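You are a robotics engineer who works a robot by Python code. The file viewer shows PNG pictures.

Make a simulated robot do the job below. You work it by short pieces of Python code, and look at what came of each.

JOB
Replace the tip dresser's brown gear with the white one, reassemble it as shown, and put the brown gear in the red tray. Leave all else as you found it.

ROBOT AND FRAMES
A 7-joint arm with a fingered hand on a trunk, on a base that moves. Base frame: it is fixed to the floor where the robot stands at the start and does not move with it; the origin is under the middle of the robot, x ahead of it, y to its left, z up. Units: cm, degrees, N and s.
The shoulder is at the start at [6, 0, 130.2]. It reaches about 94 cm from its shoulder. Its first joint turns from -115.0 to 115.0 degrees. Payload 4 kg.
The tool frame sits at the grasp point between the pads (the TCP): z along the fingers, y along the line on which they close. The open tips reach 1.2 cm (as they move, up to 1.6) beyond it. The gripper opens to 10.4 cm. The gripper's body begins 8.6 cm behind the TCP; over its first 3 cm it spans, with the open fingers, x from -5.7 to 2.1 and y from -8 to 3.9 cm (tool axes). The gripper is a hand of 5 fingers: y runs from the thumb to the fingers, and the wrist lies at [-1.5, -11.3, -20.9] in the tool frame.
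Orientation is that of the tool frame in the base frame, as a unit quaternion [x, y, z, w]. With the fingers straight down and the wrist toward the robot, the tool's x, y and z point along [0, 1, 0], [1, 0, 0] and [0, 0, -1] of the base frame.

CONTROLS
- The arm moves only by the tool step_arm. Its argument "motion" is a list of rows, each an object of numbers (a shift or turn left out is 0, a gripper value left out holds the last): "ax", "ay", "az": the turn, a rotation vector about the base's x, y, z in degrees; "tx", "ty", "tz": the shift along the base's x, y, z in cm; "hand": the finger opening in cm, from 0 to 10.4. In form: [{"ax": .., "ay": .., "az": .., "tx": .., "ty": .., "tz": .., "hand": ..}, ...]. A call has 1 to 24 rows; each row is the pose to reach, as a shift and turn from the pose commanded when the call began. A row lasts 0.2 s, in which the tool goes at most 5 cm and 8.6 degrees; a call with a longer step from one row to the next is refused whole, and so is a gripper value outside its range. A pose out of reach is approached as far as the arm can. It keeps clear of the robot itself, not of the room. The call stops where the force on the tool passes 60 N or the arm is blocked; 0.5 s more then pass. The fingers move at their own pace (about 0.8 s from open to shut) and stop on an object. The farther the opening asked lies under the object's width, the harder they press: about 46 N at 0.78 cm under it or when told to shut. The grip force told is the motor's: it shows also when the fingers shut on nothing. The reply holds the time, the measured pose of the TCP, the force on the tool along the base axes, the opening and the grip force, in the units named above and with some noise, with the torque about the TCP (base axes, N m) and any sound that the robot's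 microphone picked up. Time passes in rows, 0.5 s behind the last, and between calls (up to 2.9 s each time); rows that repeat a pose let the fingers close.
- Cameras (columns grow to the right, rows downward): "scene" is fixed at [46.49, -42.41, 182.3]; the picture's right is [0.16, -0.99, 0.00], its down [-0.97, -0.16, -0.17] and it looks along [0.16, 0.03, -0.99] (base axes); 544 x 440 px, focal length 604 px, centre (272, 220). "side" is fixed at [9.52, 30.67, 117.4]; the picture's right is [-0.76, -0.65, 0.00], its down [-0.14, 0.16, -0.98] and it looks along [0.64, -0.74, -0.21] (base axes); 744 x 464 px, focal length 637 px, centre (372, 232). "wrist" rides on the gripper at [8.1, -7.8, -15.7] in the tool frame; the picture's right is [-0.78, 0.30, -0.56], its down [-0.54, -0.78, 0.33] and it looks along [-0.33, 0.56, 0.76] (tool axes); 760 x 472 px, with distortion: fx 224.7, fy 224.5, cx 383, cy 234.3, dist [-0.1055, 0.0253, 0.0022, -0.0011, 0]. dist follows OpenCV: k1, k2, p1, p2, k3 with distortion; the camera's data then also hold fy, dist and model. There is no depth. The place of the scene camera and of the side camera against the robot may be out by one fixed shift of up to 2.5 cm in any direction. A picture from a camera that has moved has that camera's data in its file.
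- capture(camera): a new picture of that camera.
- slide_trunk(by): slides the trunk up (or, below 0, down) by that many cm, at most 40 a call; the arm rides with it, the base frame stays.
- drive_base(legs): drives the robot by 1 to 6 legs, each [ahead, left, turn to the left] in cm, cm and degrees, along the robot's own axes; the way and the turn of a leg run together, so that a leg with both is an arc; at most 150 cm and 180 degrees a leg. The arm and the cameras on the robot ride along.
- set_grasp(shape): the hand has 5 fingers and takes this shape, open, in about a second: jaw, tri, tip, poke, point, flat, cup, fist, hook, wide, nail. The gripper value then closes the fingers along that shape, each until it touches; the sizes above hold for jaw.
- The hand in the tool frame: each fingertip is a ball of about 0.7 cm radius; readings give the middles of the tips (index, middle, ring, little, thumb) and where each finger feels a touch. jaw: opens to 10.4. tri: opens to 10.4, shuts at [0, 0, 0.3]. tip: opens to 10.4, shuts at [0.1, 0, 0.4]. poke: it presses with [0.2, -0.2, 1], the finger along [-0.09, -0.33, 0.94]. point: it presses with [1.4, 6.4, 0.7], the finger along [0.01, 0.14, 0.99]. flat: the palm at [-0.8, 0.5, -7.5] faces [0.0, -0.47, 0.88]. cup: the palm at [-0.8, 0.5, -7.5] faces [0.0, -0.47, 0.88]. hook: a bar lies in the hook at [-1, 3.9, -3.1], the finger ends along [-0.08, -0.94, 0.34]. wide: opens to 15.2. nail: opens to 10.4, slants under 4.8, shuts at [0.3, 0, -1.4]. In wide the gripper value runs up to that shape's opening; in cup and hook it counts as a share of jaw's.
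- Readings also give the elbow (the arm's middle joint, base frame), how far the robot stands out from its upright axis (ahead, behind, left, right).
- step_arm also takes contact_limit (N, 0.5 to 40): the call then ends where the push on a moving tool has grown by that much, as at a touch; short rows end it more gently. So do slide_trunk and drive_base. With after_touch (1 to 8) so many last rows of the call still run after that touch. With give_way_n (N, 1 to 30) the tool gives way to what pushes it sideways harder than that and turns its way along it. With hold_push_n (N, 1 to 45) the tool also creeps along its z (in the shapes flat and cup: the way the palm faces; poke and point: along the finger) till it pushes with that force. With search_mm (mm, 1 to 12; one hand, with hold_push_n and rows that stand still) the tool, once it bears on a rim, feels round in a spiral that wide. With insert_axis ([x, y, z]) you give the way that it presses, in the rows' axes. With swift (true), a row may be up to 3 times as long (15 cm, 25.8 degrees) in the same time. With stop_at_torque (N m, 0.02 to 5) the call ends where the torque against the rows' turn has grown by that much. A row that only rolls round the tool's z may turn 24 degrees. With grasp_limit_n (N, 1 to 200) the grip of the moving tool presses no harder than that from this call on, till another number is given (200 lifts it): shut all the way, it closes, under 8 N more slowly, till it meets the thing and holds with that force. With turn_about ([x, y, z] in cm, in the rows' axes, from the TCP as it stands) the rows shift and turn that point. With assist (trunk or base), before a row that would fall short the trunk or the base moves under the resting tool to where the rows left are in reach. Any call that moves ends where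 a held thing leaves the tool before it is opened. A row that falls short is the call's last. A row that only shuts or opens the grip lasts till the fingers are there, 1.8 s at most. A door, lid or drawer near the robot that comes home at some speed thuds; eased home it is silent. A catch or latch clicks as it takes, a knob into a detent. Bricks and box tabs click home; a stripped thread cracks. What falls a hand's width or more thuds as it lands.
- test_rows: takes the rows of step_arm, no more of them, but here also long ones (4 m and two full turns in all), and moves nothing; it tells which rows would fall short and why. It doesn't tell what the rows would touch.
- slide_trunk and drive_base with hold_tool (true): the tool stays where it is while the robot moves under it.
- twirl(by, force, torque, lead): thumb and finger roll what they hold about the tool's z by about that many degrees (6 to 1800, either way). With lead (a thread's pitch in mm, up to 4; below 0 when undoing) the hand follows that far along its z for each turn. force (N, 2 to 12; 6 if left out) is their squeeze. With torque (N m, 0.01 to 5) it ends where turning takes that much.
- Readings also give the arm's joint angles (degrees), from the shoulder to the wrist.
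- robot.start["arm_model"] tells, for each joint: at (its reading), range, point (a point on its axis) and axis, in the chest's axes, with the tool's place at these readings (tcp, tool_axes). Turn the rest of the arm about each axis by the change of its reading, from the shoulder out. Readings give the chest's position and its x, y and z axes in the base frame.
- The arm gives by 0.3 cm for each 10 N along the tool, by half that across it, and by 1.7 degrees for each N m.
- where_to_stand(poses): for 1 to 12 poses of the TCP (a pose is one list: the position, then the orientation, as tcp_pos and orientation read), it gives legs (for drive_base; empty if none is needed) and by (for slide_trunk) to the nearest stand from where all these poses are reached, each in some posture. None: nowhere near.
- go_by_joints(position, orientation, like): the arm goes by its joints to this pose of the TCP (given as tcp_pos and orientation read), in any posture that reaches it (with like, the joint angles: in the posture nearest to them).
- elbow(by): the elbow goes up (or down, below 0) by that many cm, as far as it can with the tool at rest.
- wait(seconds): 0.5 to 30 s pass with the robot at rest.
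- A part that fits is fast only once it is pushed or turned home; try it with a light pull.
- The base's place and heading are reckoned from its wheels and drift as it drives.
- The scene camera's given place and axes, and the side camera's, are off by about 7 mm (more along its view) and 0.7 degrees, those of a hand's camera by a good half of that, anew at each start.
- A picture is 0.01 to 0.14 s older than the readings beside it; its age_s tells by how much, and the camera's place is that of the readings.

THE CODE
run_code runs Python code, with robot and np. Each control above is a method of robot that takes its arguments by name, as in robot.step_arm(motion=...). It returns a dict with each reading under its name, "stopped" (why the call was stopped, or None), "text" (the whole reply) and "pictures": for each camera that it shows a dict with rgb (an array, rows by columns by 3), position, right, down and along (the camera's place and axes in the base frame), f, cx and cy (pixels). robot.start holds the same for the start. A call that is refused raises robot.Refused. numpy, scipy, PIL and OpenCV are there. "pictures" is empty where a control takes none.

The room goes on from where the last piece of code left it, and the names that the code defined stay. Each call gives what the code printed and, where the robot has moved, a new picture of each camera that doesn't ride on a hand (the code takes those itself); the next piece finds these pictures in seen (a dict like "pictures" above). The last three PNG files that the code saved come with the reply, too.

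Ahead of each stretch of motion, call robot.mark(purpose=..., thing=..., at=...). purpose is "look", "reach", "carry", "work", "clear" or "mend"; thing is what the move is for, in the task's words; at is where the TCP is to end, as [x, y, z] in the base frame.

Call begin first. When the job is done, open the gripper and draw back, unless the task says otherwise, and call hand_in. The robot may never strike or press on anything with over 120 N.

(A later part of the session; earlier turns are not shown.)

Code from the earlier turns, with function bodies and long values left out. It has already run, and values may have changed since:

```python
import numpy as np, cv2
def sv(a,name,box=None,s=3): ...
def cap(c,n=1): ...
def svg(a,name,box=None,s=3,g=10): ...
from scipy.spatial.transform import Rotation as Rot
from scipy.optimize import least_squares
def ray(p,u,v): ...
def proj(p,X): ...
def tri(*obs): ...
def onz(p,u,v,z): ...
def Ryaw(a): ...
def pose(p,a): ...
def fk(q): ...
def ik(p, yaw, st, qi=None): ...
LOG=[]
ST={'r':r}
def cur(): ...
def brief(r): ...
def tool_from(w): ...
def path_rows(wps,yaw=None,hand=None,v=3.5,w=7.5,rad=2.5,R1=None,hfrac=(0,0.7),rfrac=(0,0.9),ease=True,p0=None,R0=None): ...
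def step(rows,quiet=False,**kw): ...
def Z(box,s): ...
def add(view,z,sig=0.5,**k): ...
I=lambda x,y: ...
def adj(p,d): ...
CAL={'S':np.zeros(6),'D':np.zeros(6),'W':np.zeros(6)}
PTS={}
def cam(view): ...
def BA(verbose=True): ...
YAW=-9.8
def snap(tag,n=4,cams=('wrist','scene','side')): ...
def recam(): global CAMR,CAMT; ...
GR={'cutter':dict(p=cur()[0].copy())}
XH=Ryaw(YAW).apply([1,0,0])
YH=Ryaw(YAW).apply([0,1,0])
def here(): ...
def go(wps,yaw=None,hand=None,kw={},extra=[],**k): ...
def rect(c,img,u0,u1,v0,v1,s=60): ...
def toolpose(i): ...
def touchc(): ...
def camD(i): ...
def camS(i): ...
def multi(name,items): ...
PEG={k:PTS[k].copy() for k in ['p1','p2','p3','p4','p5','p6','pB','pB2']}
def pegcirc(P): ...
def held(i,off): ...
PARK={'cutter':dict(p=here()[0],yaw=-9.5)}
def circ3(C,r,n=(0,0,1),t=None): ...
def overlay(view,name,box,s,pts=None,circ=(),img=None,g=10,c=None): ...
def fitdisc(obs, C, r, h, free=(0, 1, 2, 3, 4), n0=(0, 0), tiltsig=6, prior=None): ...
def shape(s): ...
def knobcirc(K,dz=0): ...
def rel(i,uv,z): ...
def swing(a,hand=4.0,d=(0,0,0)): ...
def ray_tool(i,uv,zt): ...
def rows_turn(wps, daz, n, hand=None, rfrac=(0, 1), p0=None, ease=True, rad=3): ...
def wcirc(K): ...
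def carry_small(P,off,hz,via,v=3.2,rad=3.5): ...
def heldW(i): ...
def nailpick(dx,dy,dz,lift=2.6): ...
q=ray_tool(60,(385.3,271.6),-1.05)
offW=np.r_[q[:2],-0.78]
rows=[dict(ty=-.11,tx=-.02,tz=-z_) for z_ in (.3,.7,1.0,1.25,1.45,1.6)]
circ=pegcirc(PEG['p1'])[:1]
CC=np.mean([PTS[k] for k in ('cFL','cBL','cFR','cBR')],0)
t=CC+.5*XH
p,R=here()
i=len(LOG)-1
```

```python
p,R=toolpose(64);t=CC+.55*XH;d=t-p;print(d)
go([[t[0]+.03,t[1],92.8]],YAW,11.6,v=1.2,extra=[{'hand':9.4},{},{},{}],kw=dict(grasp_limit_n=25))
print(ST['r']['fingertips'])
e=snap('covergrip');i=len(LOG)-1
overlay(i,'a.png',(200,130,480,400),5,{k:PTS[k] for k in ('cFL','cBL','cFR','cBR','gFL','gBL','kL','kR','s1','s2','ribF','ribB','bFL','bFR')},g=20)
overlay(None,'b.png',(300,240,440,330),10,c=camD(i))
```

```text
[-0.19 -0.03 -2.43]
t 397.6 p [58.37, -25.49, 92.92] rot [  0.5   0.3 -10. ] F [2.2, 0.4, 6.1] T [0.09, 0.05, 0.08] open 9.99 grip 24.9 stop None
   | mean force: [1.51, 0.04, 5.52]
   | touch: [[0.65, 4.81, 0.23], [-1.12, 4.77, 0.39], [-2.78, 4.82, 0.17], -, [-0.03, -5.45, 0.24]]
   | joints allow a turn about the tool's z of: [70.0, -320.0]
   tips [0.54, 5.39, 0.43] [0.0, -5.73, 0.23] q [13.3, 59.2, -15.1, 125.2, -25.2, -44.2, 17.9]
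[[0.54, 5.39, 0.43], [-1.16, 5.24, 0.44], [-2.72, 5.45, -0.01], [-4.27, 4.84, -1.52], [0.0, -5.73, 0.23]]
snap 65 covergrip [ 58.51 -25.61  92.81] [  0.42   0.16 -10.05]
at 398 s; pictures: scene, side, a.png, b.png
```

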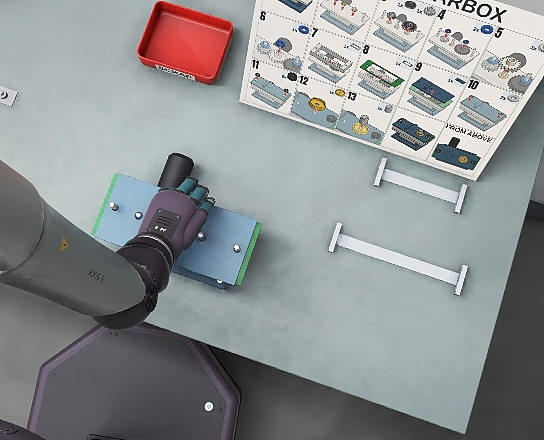

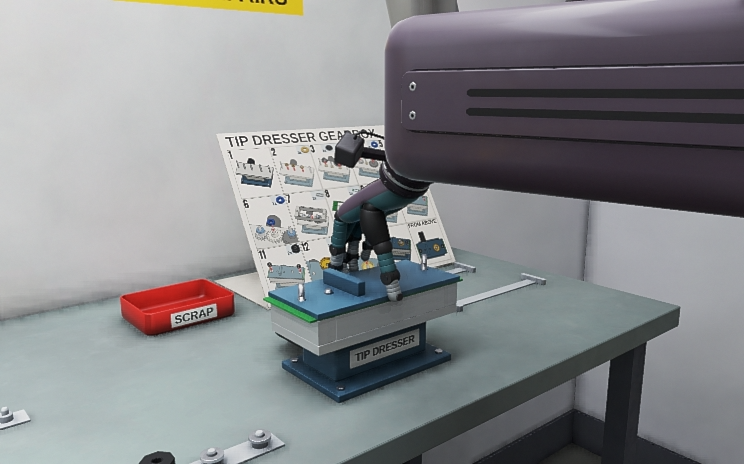

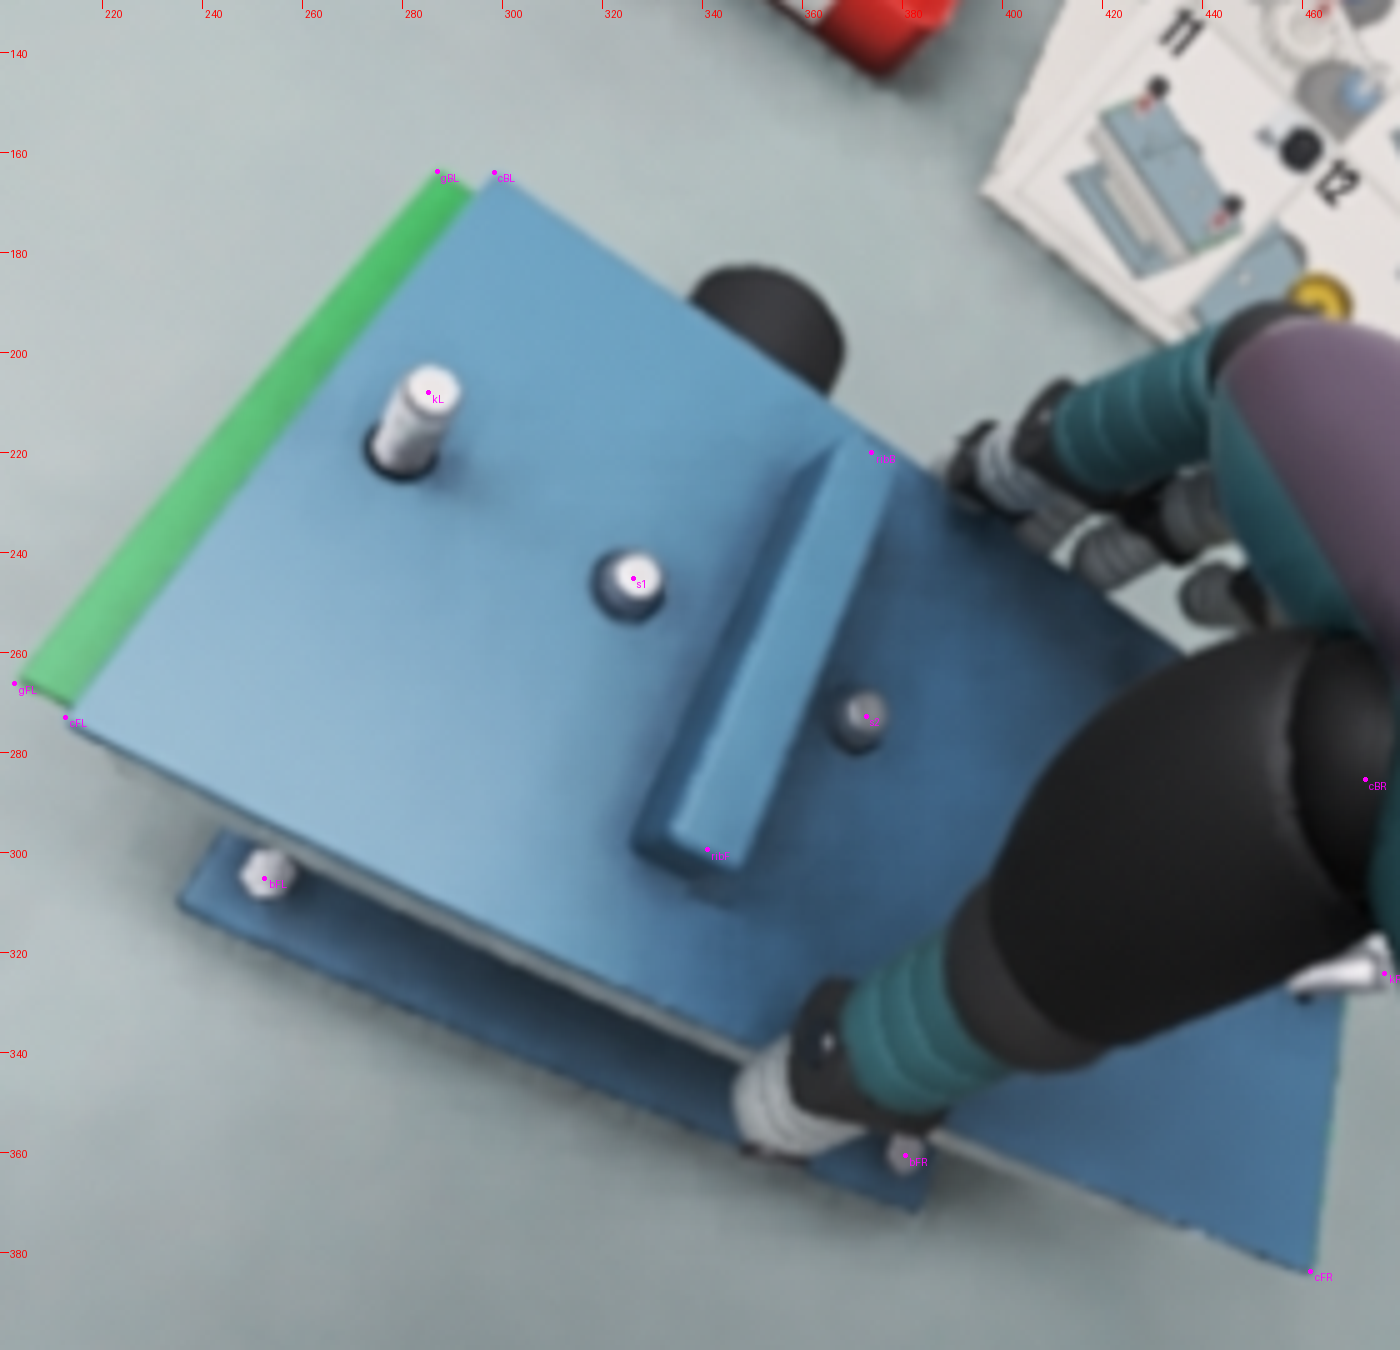

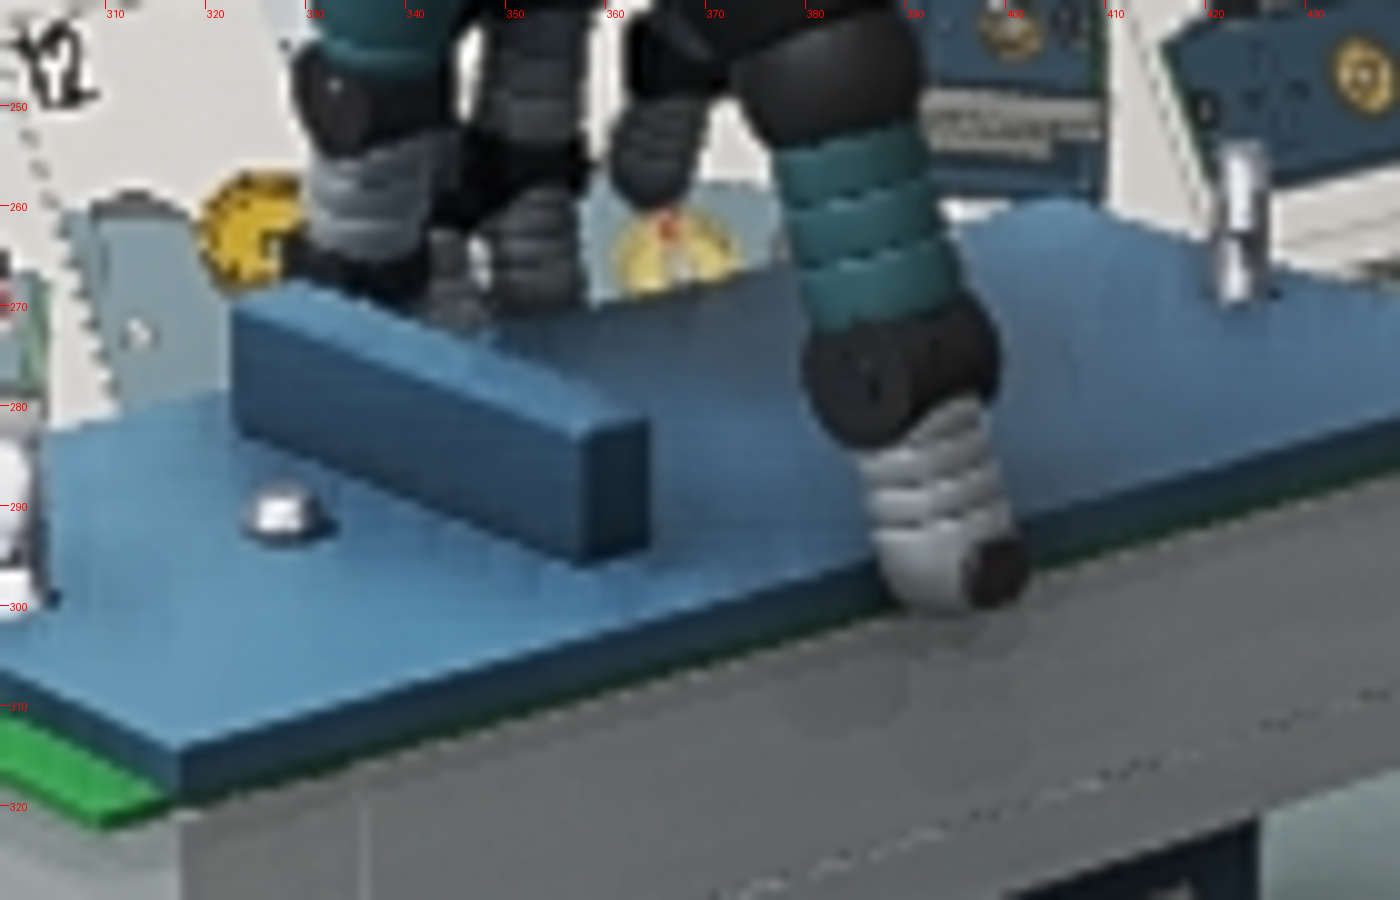

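```python
GR['cover']=dict(p=here()[0])
robot.mark(purpose='carry',thing='blue cover to the long rest',at=[60.5,-60.4,83.4])
r=step([dict(tz=z_) for z_ in (.2,.45,.7,.9,.9,.9)],contact_limit=15)
print(r['fingertips'])
e=snap('coverlift');i=len(LOG)-1
overlay(None,'b.png',(250,240,470,350),7,c=camD(i))
```

```text
t 398.9 p [58.65, -25.65, 93.85] rot [  0.2  -0.1 -10.2] F [1.6, -1.1, 13.8] T [-0.01, 0.04, -0.01] open 9.06 grip 5.1 stop stopped in row 4: the force on the tool changed by as much as was asked; the commanded pose now lies on the row's line, as far along as the tool got
   | touch: [[0.62, 3.96, 1.18], -, -, -, [-0.24, -3.45, 1.23]]
   | joints allow a turn about the tool's z of: [230.0, -320.0]
   | stopped in row 4: the force on the tool changed by as much as was asked; the commanded pose now lies on the row's line, as far along as the tool got
   tips [0.54, 4.01, 0.72] [-0.06, -3.16, 0.6] q [13.2, 57.2, -15.2, 125.8, -25.6, -43.3, 18.2]
[[0.54, 4.01, 0.72], [-1.14, 4.59, 0.34], [-2.8, 5.12, 0.12], [-4.31, 4.65, -1.39], [-0.06, -3.16, 0.6]]
snap 66 coverlift [ 58.6  -25.75  93.91] [  0.24  -0.1  -10.21]
at 399 s; pictures: scene, side, b.png
```

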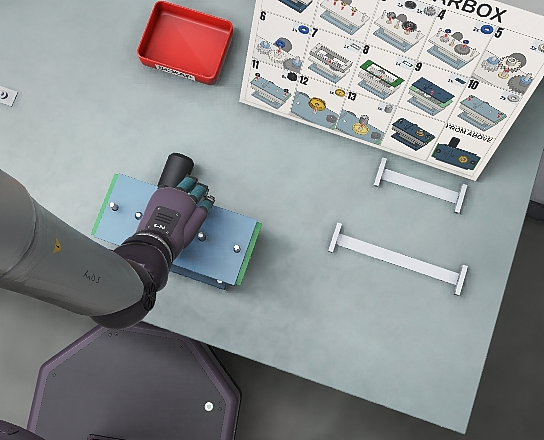

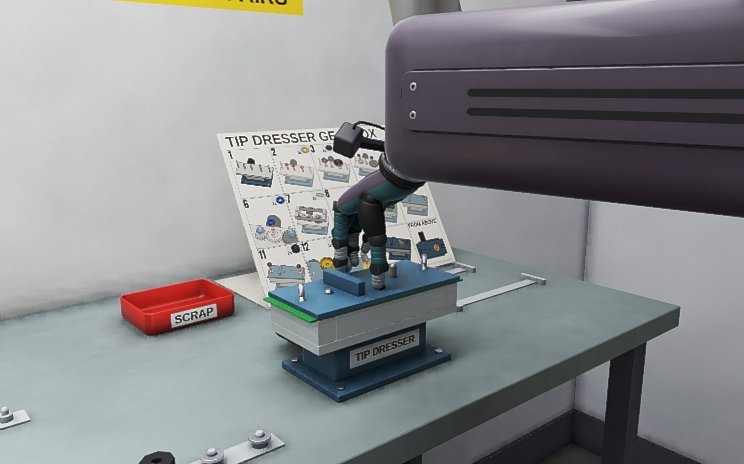

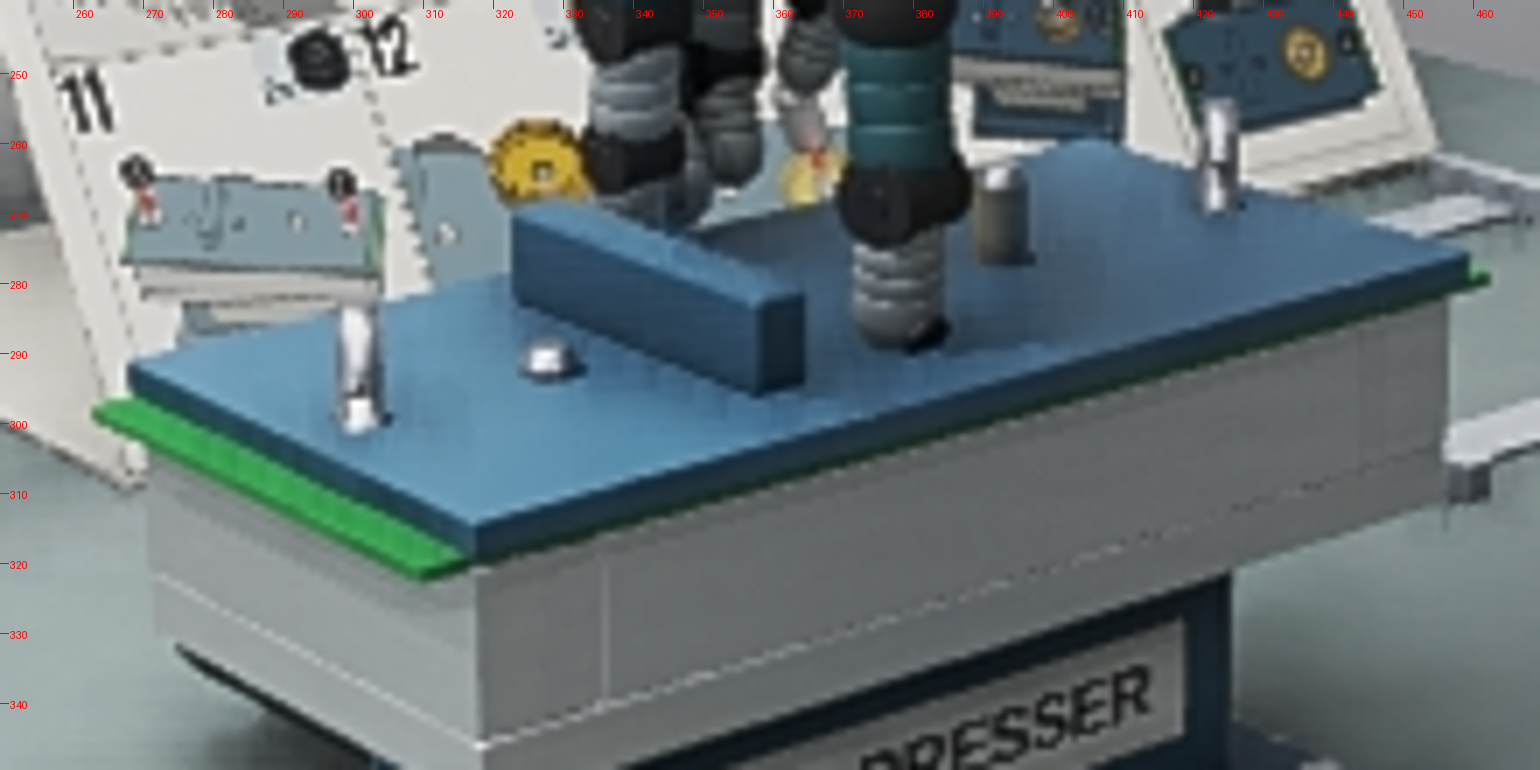

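```python
RIB=(PTS['ribF']+PTS['ribB'])/2;RIB[2]=0
RC=Rot.from_rotvec(np.radians(-6)*YH)*Ryaw(-99.8)
t=RIB+.6*YH+.05*XH
robot.mark(purpose='mend',thing='blue cover, by its rib',at=[t[0],t[1],94.15])
step([dict(tz=.8,hand=10.0),dict(tz=2.2,hand=10.4),dict(tz=3.6,hand=10.4)],quiet=True)
shape('jaw')
go([t+[0,0,97.5],t+[0,0,95.9]],None,2.4,R1=RC,v=2,w=8,rfrac=(0,.85),hfrac=(0,.8))
print(ST['r']['fingertips'])
e=snap('overrib');i=len(LOG)-1
overlay(i,'a.png',(280,180,480,370),6,{k:PTS[k] for k in ('cFL','cBL','cFR','cBR','gFL','gBL','kL','kR','s1','s2','ribF','ribB','bFL','bFR')},g=20)
overlay(None,'b.png',(290,220,410,320),10,c=camD(i))
```

```text
t 405.8 p [59.32, -22.44, 95.87] rot [ -5.5  -4.2 -99.5] F [0.3, -1.2, -0.7] T [-0.01, -0.02, -0.01] open 2.35 grip 0.1 stop None
   | joints allow a turn about the tool's z of: [140.0, -30.0]
   tips [0.62, 1.88, 0.46] [0.02, -2.01, 0.31] q [-57.6, 94.5, -66.6, 109.0, 59.4, 45.2, 69.4]
[[0.62, 1.88, 0.46], [-1.09, 1.84, 0.38], [-2.75, 1.98, -0.01], [-4.2, 2.06, -1.25], [0.02, -2.01, 0.31]]
snap 67 overrib [ 59.4  -22.7   95.83] [ -5.54  -4.1  -99.47]
at 406 s; pictures: scene, side, a.png, b.png
```

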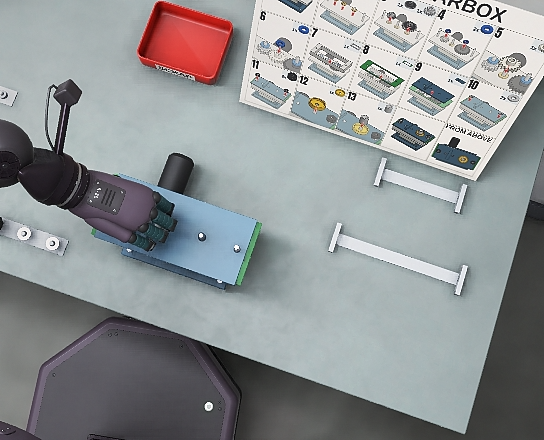

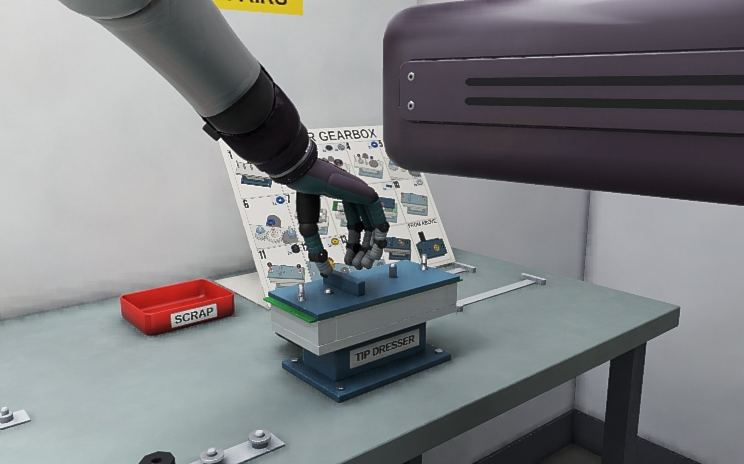

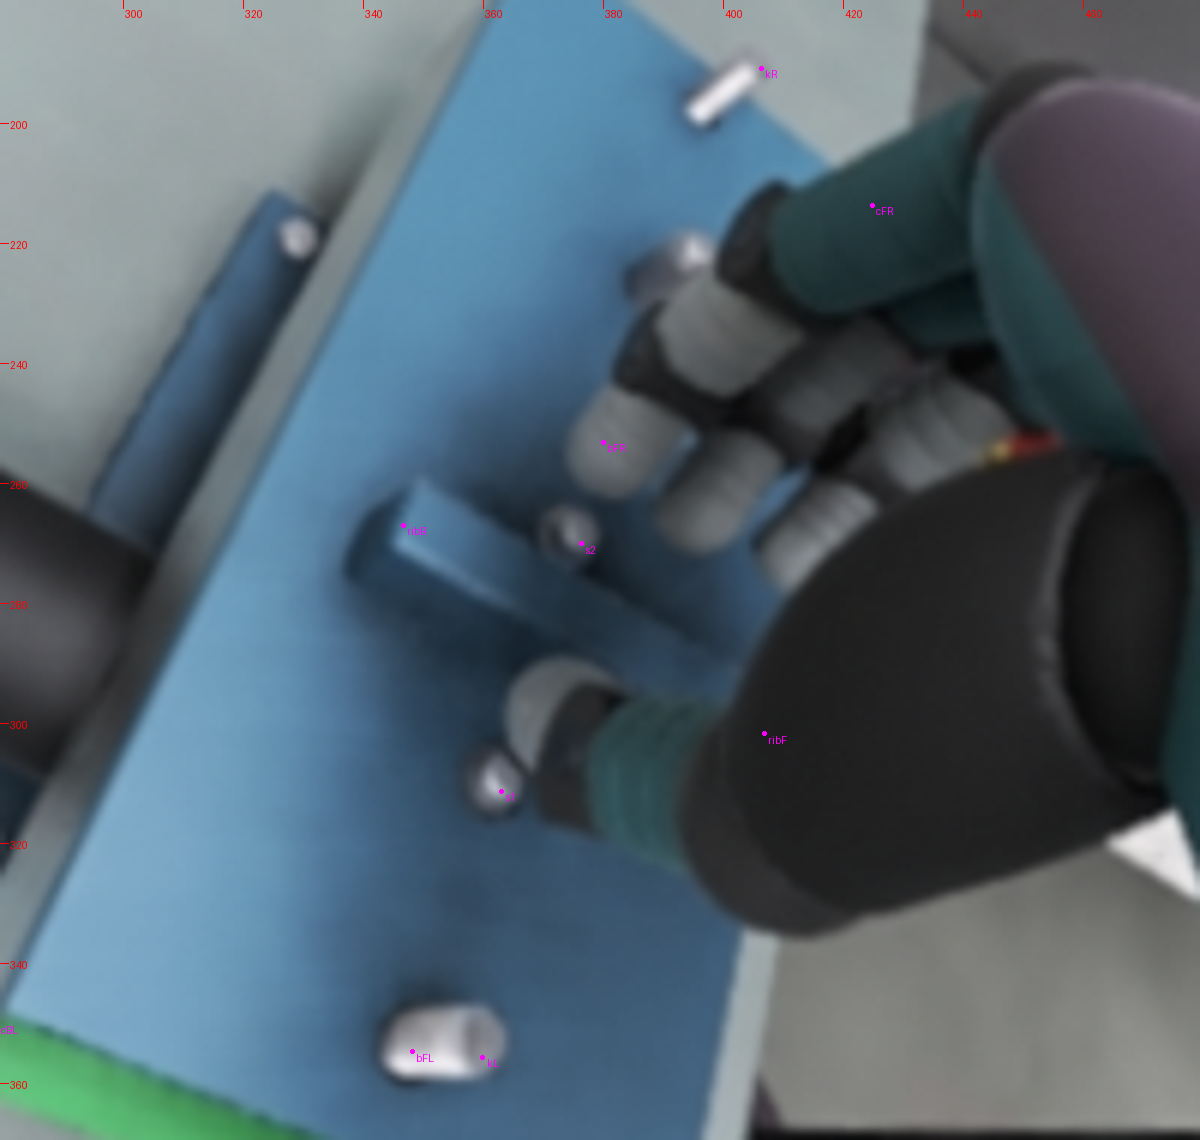

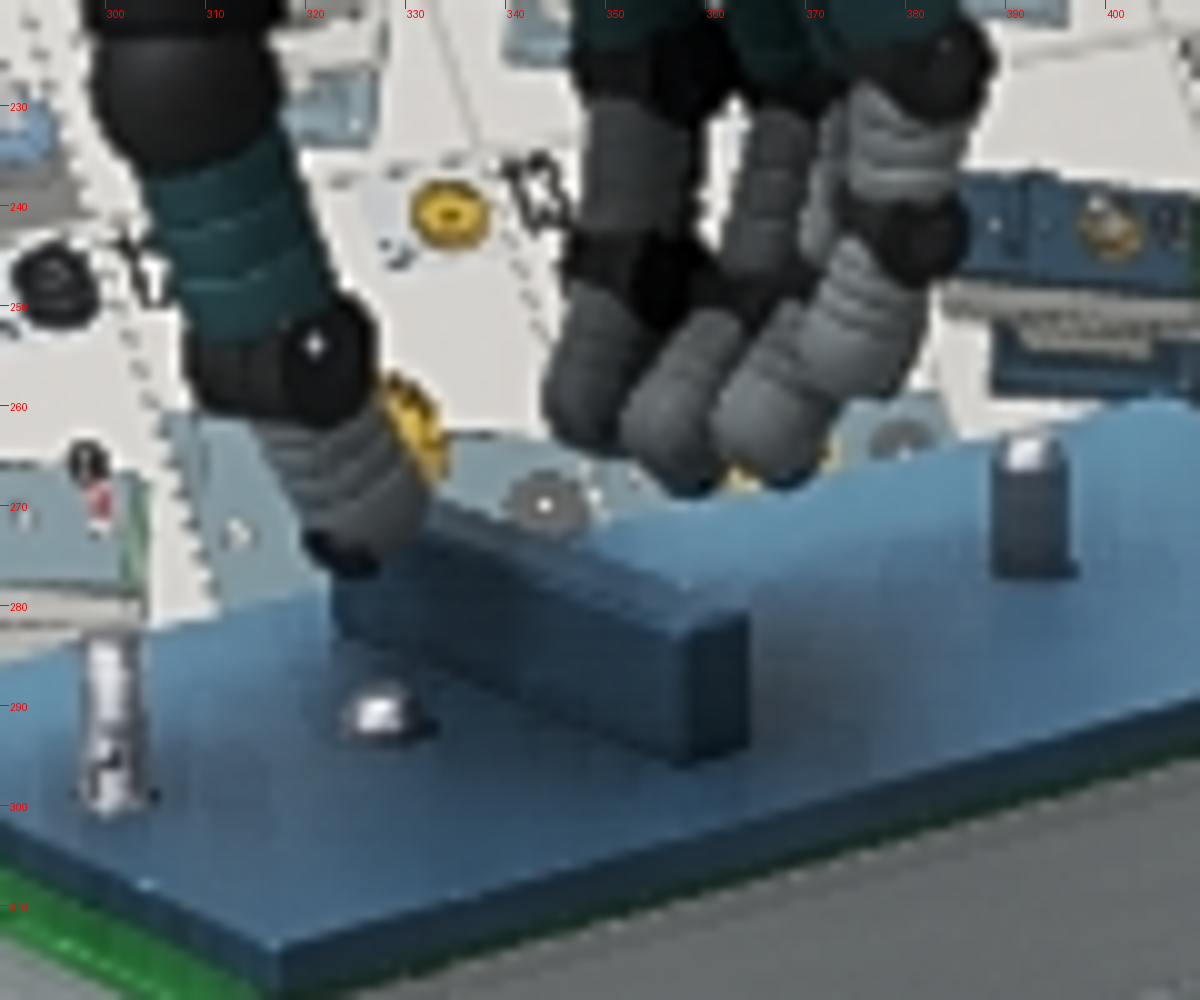

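```python
def refine(i,obs,sig=0.5):
    def f(x):
        CAL[i]=x;c=cam(i)
        return np.r_[np.concatenate([(proj(c,PTS[k] if isinstance(k,str) else np.array(k))-uv)/sig for k,uv in obs.items()]),x/np.array([.15]*3+[.15]*3)]
    s=least_squares(f,np.zeros(6));CAL[i]=s.x;print('refine',i,s.x,'res',np.abs(s.fun[:-6]).max()*sig,'tool',toolpose(i)[0])
z=Z((280,180),6);refine(67,dict(kL=z(481,1038),s1=z(498,781),s2=z(574,531),ribB=z(405,512),kR=z(752,64)))
p,R=toolpose(67);d=t-p;print(d)
rows=[dict(tx=d[0],ty=d[1],tz=-z_,hand=h_) for z_,h_ in ((.5,2.2),(1.1,2.0),(1.55,1.9),(1.68,1.9))]
r=step(rows,contact_limit=6)
r=step([dict(hand=0),{},{}],grasp_limit_n=35)
print(r['fingertips'])
e=snap('ribgrip');i=len(LOG)-1
overlay(None,'b.png',(290,220,410,320),10,c=camD(i))
```

```text
refine 67 [ 0.03  0.13 -0.19 -0.03  0.12  0.06] res 0.7546092280128391 tool [ 59.37 -22.49  95.94]
[ -0.02  -0.   -95.94]
t 407.1 p [59.32, -22.57, 94.31] rot [ -5.5  -4.2 -99.5] F [0.8, -0.2, 0.6] T [0.04, 0.02, -0.01] open 2.0 grip 0.1 stop None
   | touch: [-, -, -, -, [-0.65, -2.01, 0.87]]
   | joints allow a turn about the tool's z of: [140.0, -30.0]
   tips [0.64, 1.56, 0.52] [0.07, -1.67, 0.3] q [-57.0, 96.0, -64.9, 107.8, 60.2, 44.1, 70.6]
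t 408.7 p [59.42, -22.51, 94.1] rot [ -5.6  -4.3 -99.3] F [1.2, 0.7, -0.1] T [0.01, 0.0, 0.11] open 0.63 grip 35.0 stop None
   | mean force: [0.24, -0.33, 0.43]
   | touch: [[0.78, 0.7, 0.3], [-1.12, 0.69, 0.29], [-2.8, 0.63, 0.1], -, [0.04, -0.48, 0.31]]
   | joints allow a turn about the tool's z of: [140.0, -30.0]
   tips [0.81, 1.06, 0.42] [-0.01, -1.01, 0.21] q [-57.1, 96.0, -64.8, 107.8, 60.3, 44.0, 70.5]
[[0.81, 1.06, 0.42], [-1.11, 1.09, 0.38], [-2.84, 1.15, -0.03], [-4.24, 0.77, -1.29], [-0.01, -1.01, 0.21]]
snap 68 ribgrip [ 59.52 -22.65  94.18] [ -5.48  -4.15 -99.19]
at 409 s; pictures: scene, side, b.png
```

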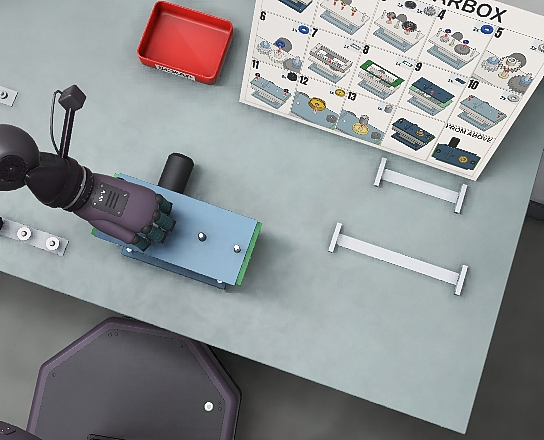

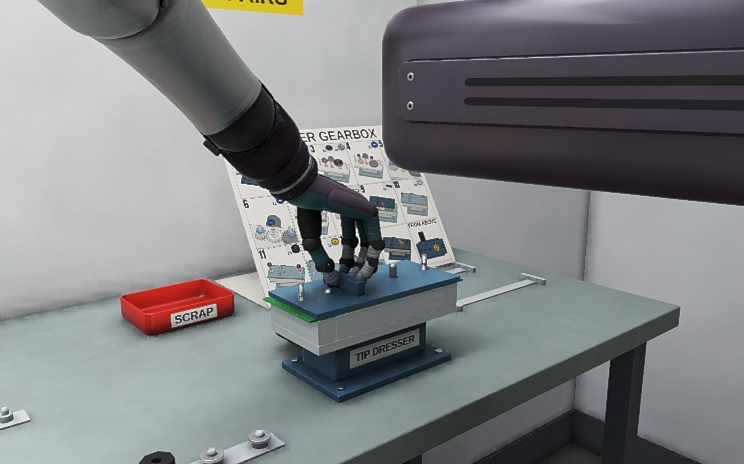

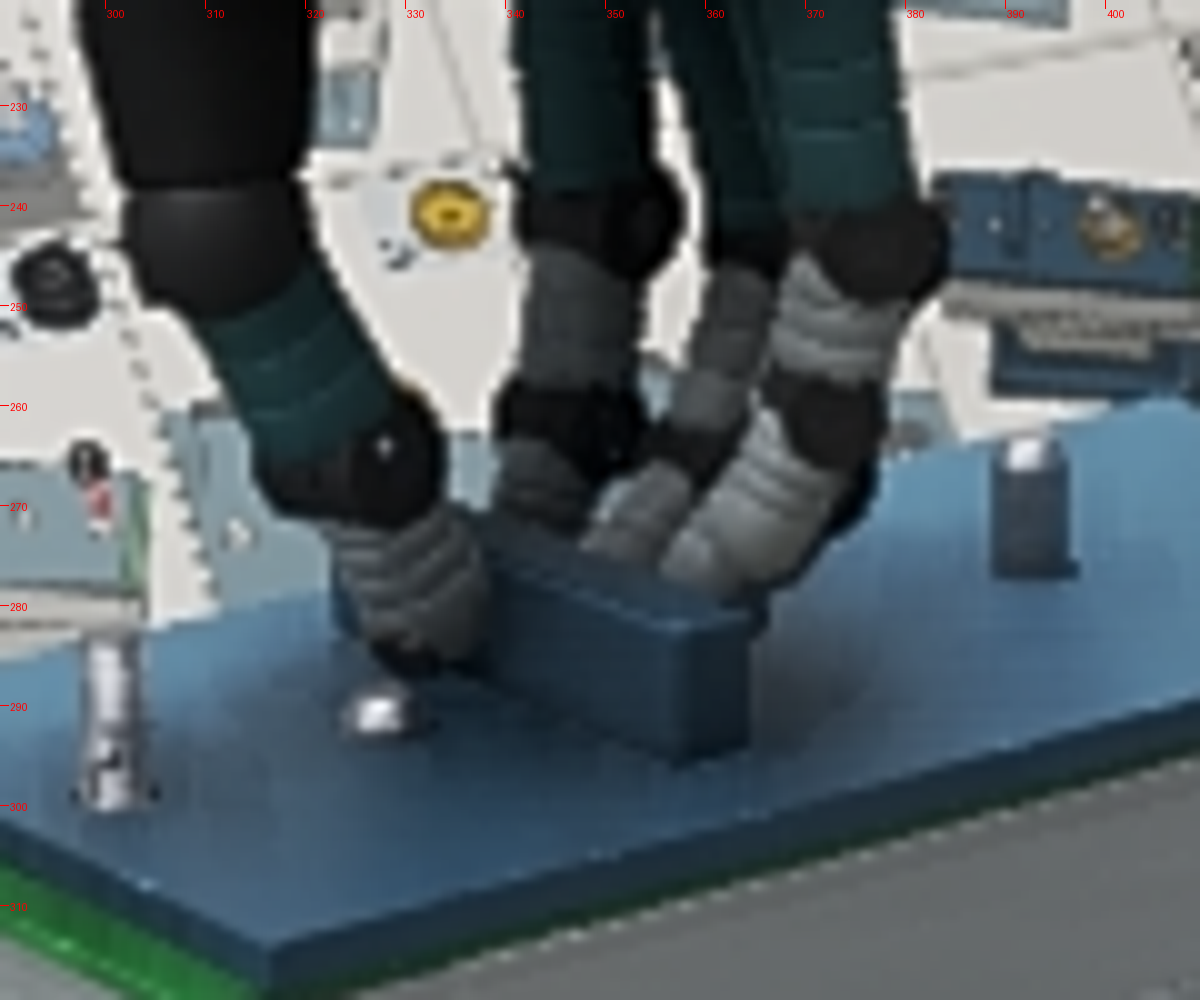

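```python
GR['cover']=dict(p=here()[0])
robot.mark(purpose='carry',thing='blue cover to the long rest',at=[61.5,-57.3,84.8])
r=step([dict(tz=z_) for z_ in (.2,.45,.7,1.0,1.0,1.0)],contact_limit=12)
print(r['fingertips'])
e=snap('coverlift');i=len(LOG)-1
overlay(None,'b.png',(250,230,470,350),7,c=camD(i))
```

```text
t 410.1 p [59.37, -22.54, 95.01] rot [ -5.2  -4.1 -99.2] F [1.4, -0.3, -3.5] T [0.08, -0.01, 0.17] open 0.64 grip 35.5 stop None
   | mean force: [0.88, -0.15, -3.98]
   | touch: [[0.54, 0.69, 0.22], [-0.85, 0.66, 0.3], [-2.78, 0.67, 0.03], -, [0.03, -0.52, 0.35]]
   | joints allow a turn about the tool's z of: [140.0, -30.0]
   tips [0.58, 1.15, 0.42] [0.05, -0.89, 0.2] q [-57.1, 94.8, -65.5, 108.6, 59.8, 44.1, 69.6]
[[0.58, 1.15, 0.42], [-0.89, 1.09, 0.38], [-2.72, 1.18, -0.01], [-4.24, 0.77, -1.29], [0.05, -0.89, 0.2]]
snap 69 coverlift [ 59.4  -22.79  95.07] [ -5.45  -4.19 -99.28]
at 410 s; pictures: scene, side, b.png
```

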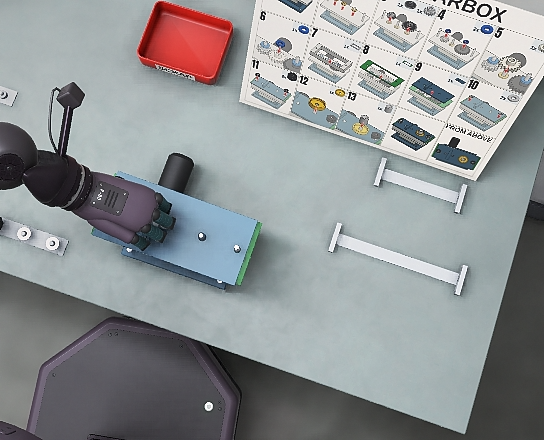

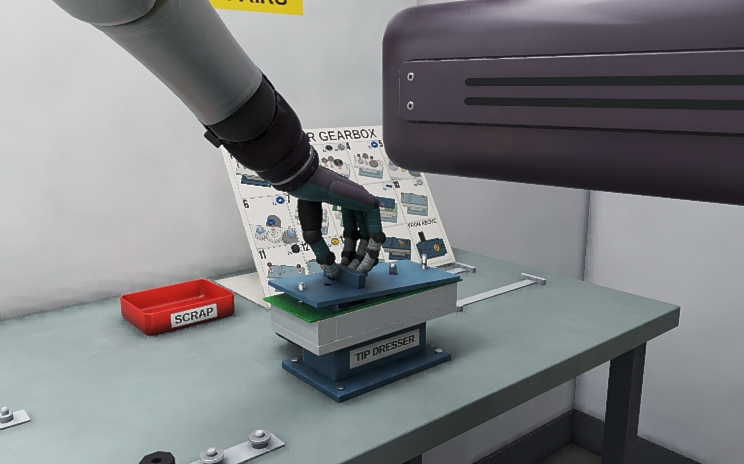

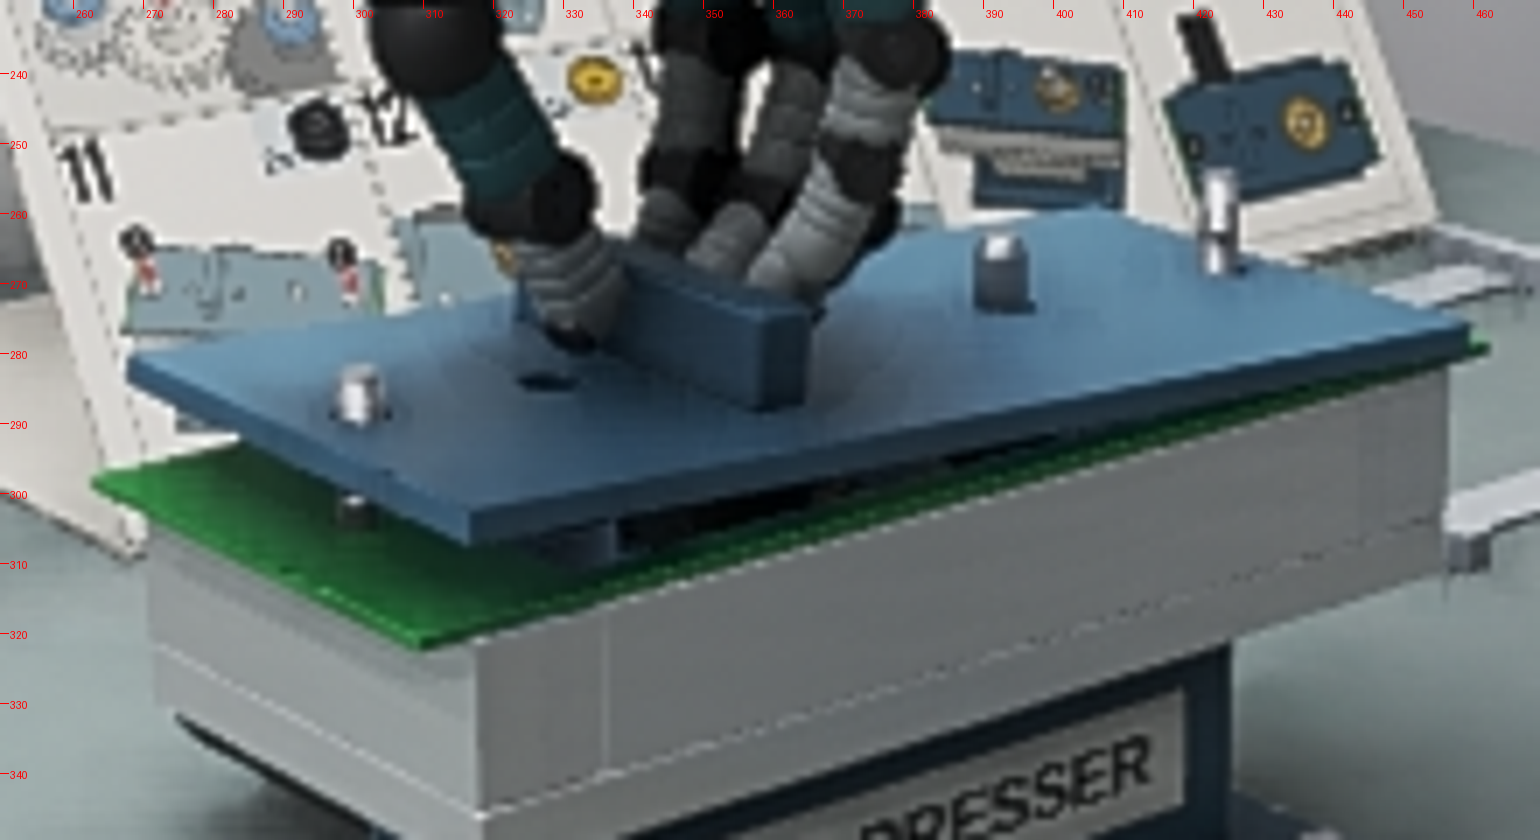

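```python
def rv(a,axis): v=a*np.array(axis);return dict(ax=v[0],ay=v[1],az=v[2])
rows=[dict(tz=z_,**rv(a,YH)) for z_,a in ((.1,-1.5),(.25,-3.2),(.4,-5),(.4,-5),(.4,-5))]
r=step(rows,contact_limit=10)
print(r['fingertips'])
e=snap('coverlift2');i=len(LOG)-1
overlay(None,'b.png',(250,230,470,350),7,c=camD(i))
```

```text
t 411.3 p [59.45, -22.6, 95.46] rot [ -9.3  -8.  -99.1] F [0.9, 0.3, -4.7] T [0.21, -0.07, 0.18] open 0.6 grip 35.1 stop None
   | mean force: [0.82, 0.58, -4.6]
   | touch: [[0.58, 0.7, 0.24], [-1.03, 0.75, 0.27], [-2.89, 0.86, 0.01], -, [-0.08, -0.54, 0.33]]
   | joints allow a turn about the tool's z of: [130.0, -360.0]
   tips [0.58, 1.15, 0.42] [0.0, -0.87, 0.14] q [-60.3, 98.3, -67.0, 107.4, 56.5, 46.5, 75.4]
[[0.58, 1.15, 0.42], [-1.04, 1.1, 0.43], [-2.76, 1.23, 0.07], [-4.24, 0.77, -1.29], [0.0, -0.87, 0.14]]
snap 70 coverlift2 [ 59.58 -22.73  95.53] [ -9.25  -7.96 -99.17]
at 411 s; pictures: scene, side, b.png
```

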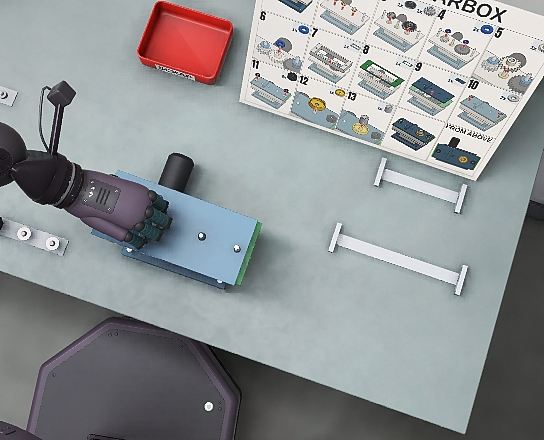

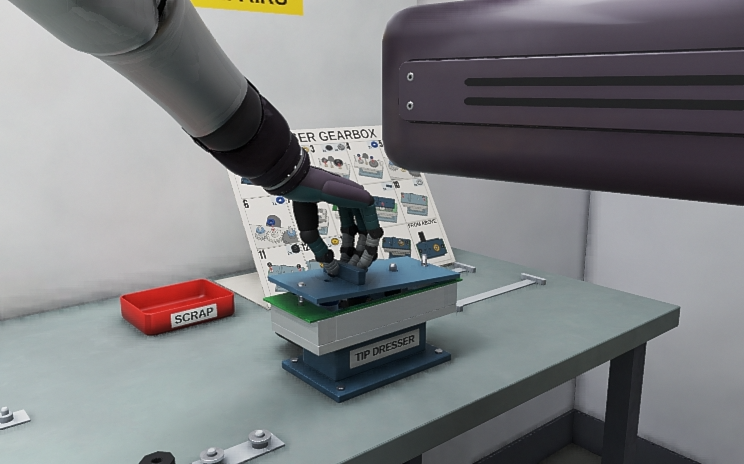

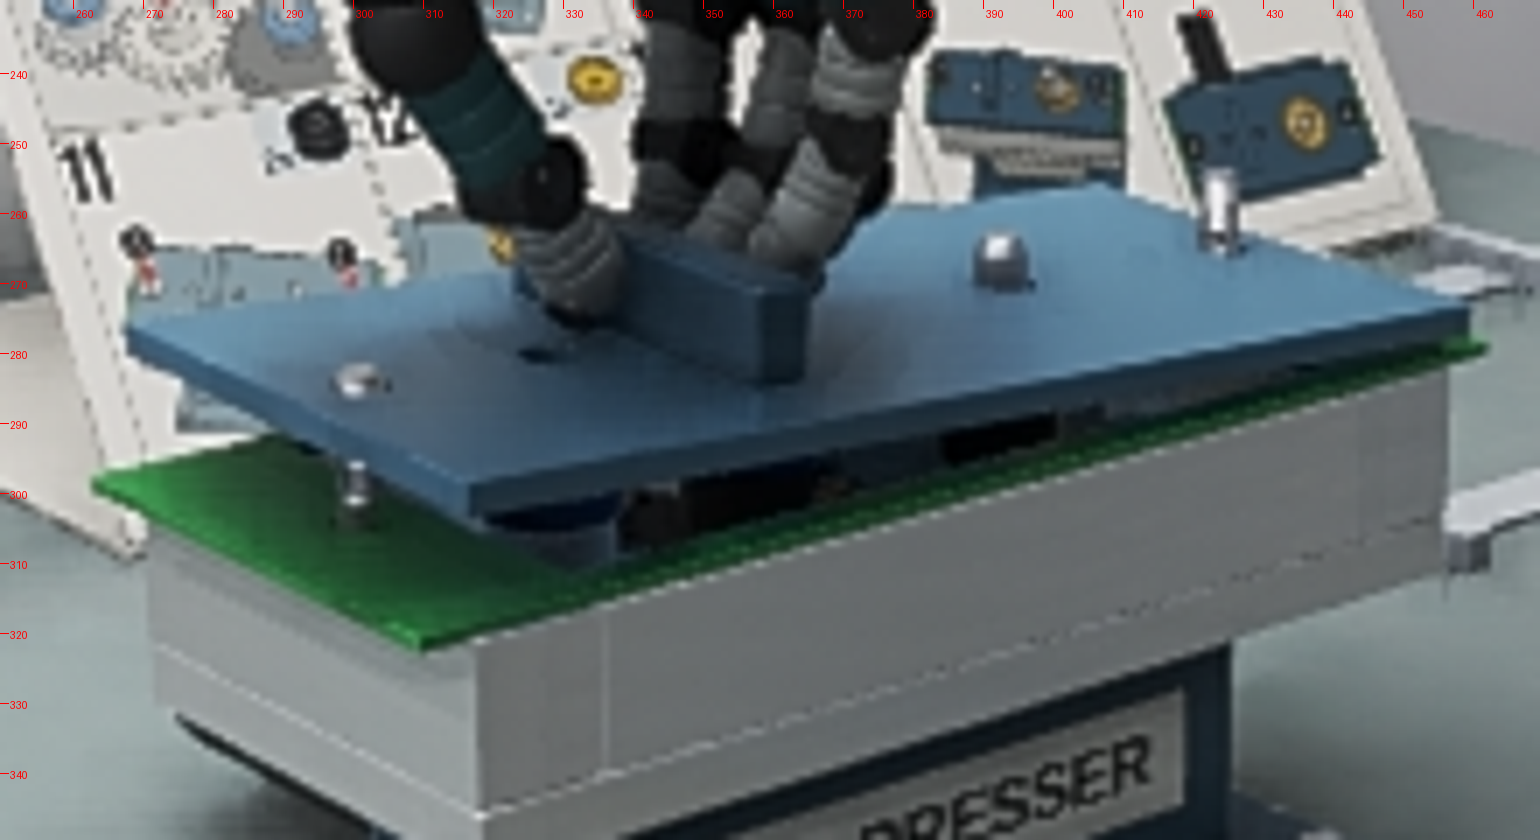

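```python
def rv2(a,b):
    v=np.degrees((Rot.from_rotvec(np.radians(a)*YH)*Rot.from_euler('z',b,degrees=True)).as_rotvec());return dict(ax=v[0],ay=v[1],az=v[2])
rows=[dict(tz=z_,**rv2(a,b)) for z_,a,b in ((.1,-1.2,1),(.2,-2.4,2),(.3,-3.5,3),(.3,-3.5,3),(.3,-3.5,3))]
r=step(rows,contact_limit=10)
print(r['fingertips'])
e=snap('coverlift3');i=len(LOG)-1
overlay(None,'b.png',(250,230,470,350),7,c=camD(i))
```

```text
t 412.8 p [59.42, -22.52, 95.75] rot [-12.1 -10.4 -96. ] F [1.1, 0.6, -4.7] T [0.17, -0.05, 0.1] open 0.6 grip 35.3 stop None
   | mean force: [1.09, 1.23, -4.55]
   | touch: [[0.54, 0.78, 0.29], [-0.99, 0.69, 0.27], [-2.81, 0.71, -0.09], -, [0.11, -0.49, 0.25]]
   | joints allow a turn about the tool's z of: [130.0, -360.0]
   tips [0.59, 1.14, 0.43] [0.15, -0.85, 0.19] q [-62.9, 100.3, -67.1, 107.6, 55.0, 45.6, 76.4]
[[0.59, 1.14, 0.43], [-1.04, 1.1, 0.43], [-2.84, 1.09, 0.02], [-4.24, 0.77, -1.29], [0.15, -0.85, 0.19]]
snap 71 coverlift3 [ 59.37 -22.74  95.6 ] [-12.06 -10.38 -96.03]
at 413 s; pictures: scene, side, b.png
```

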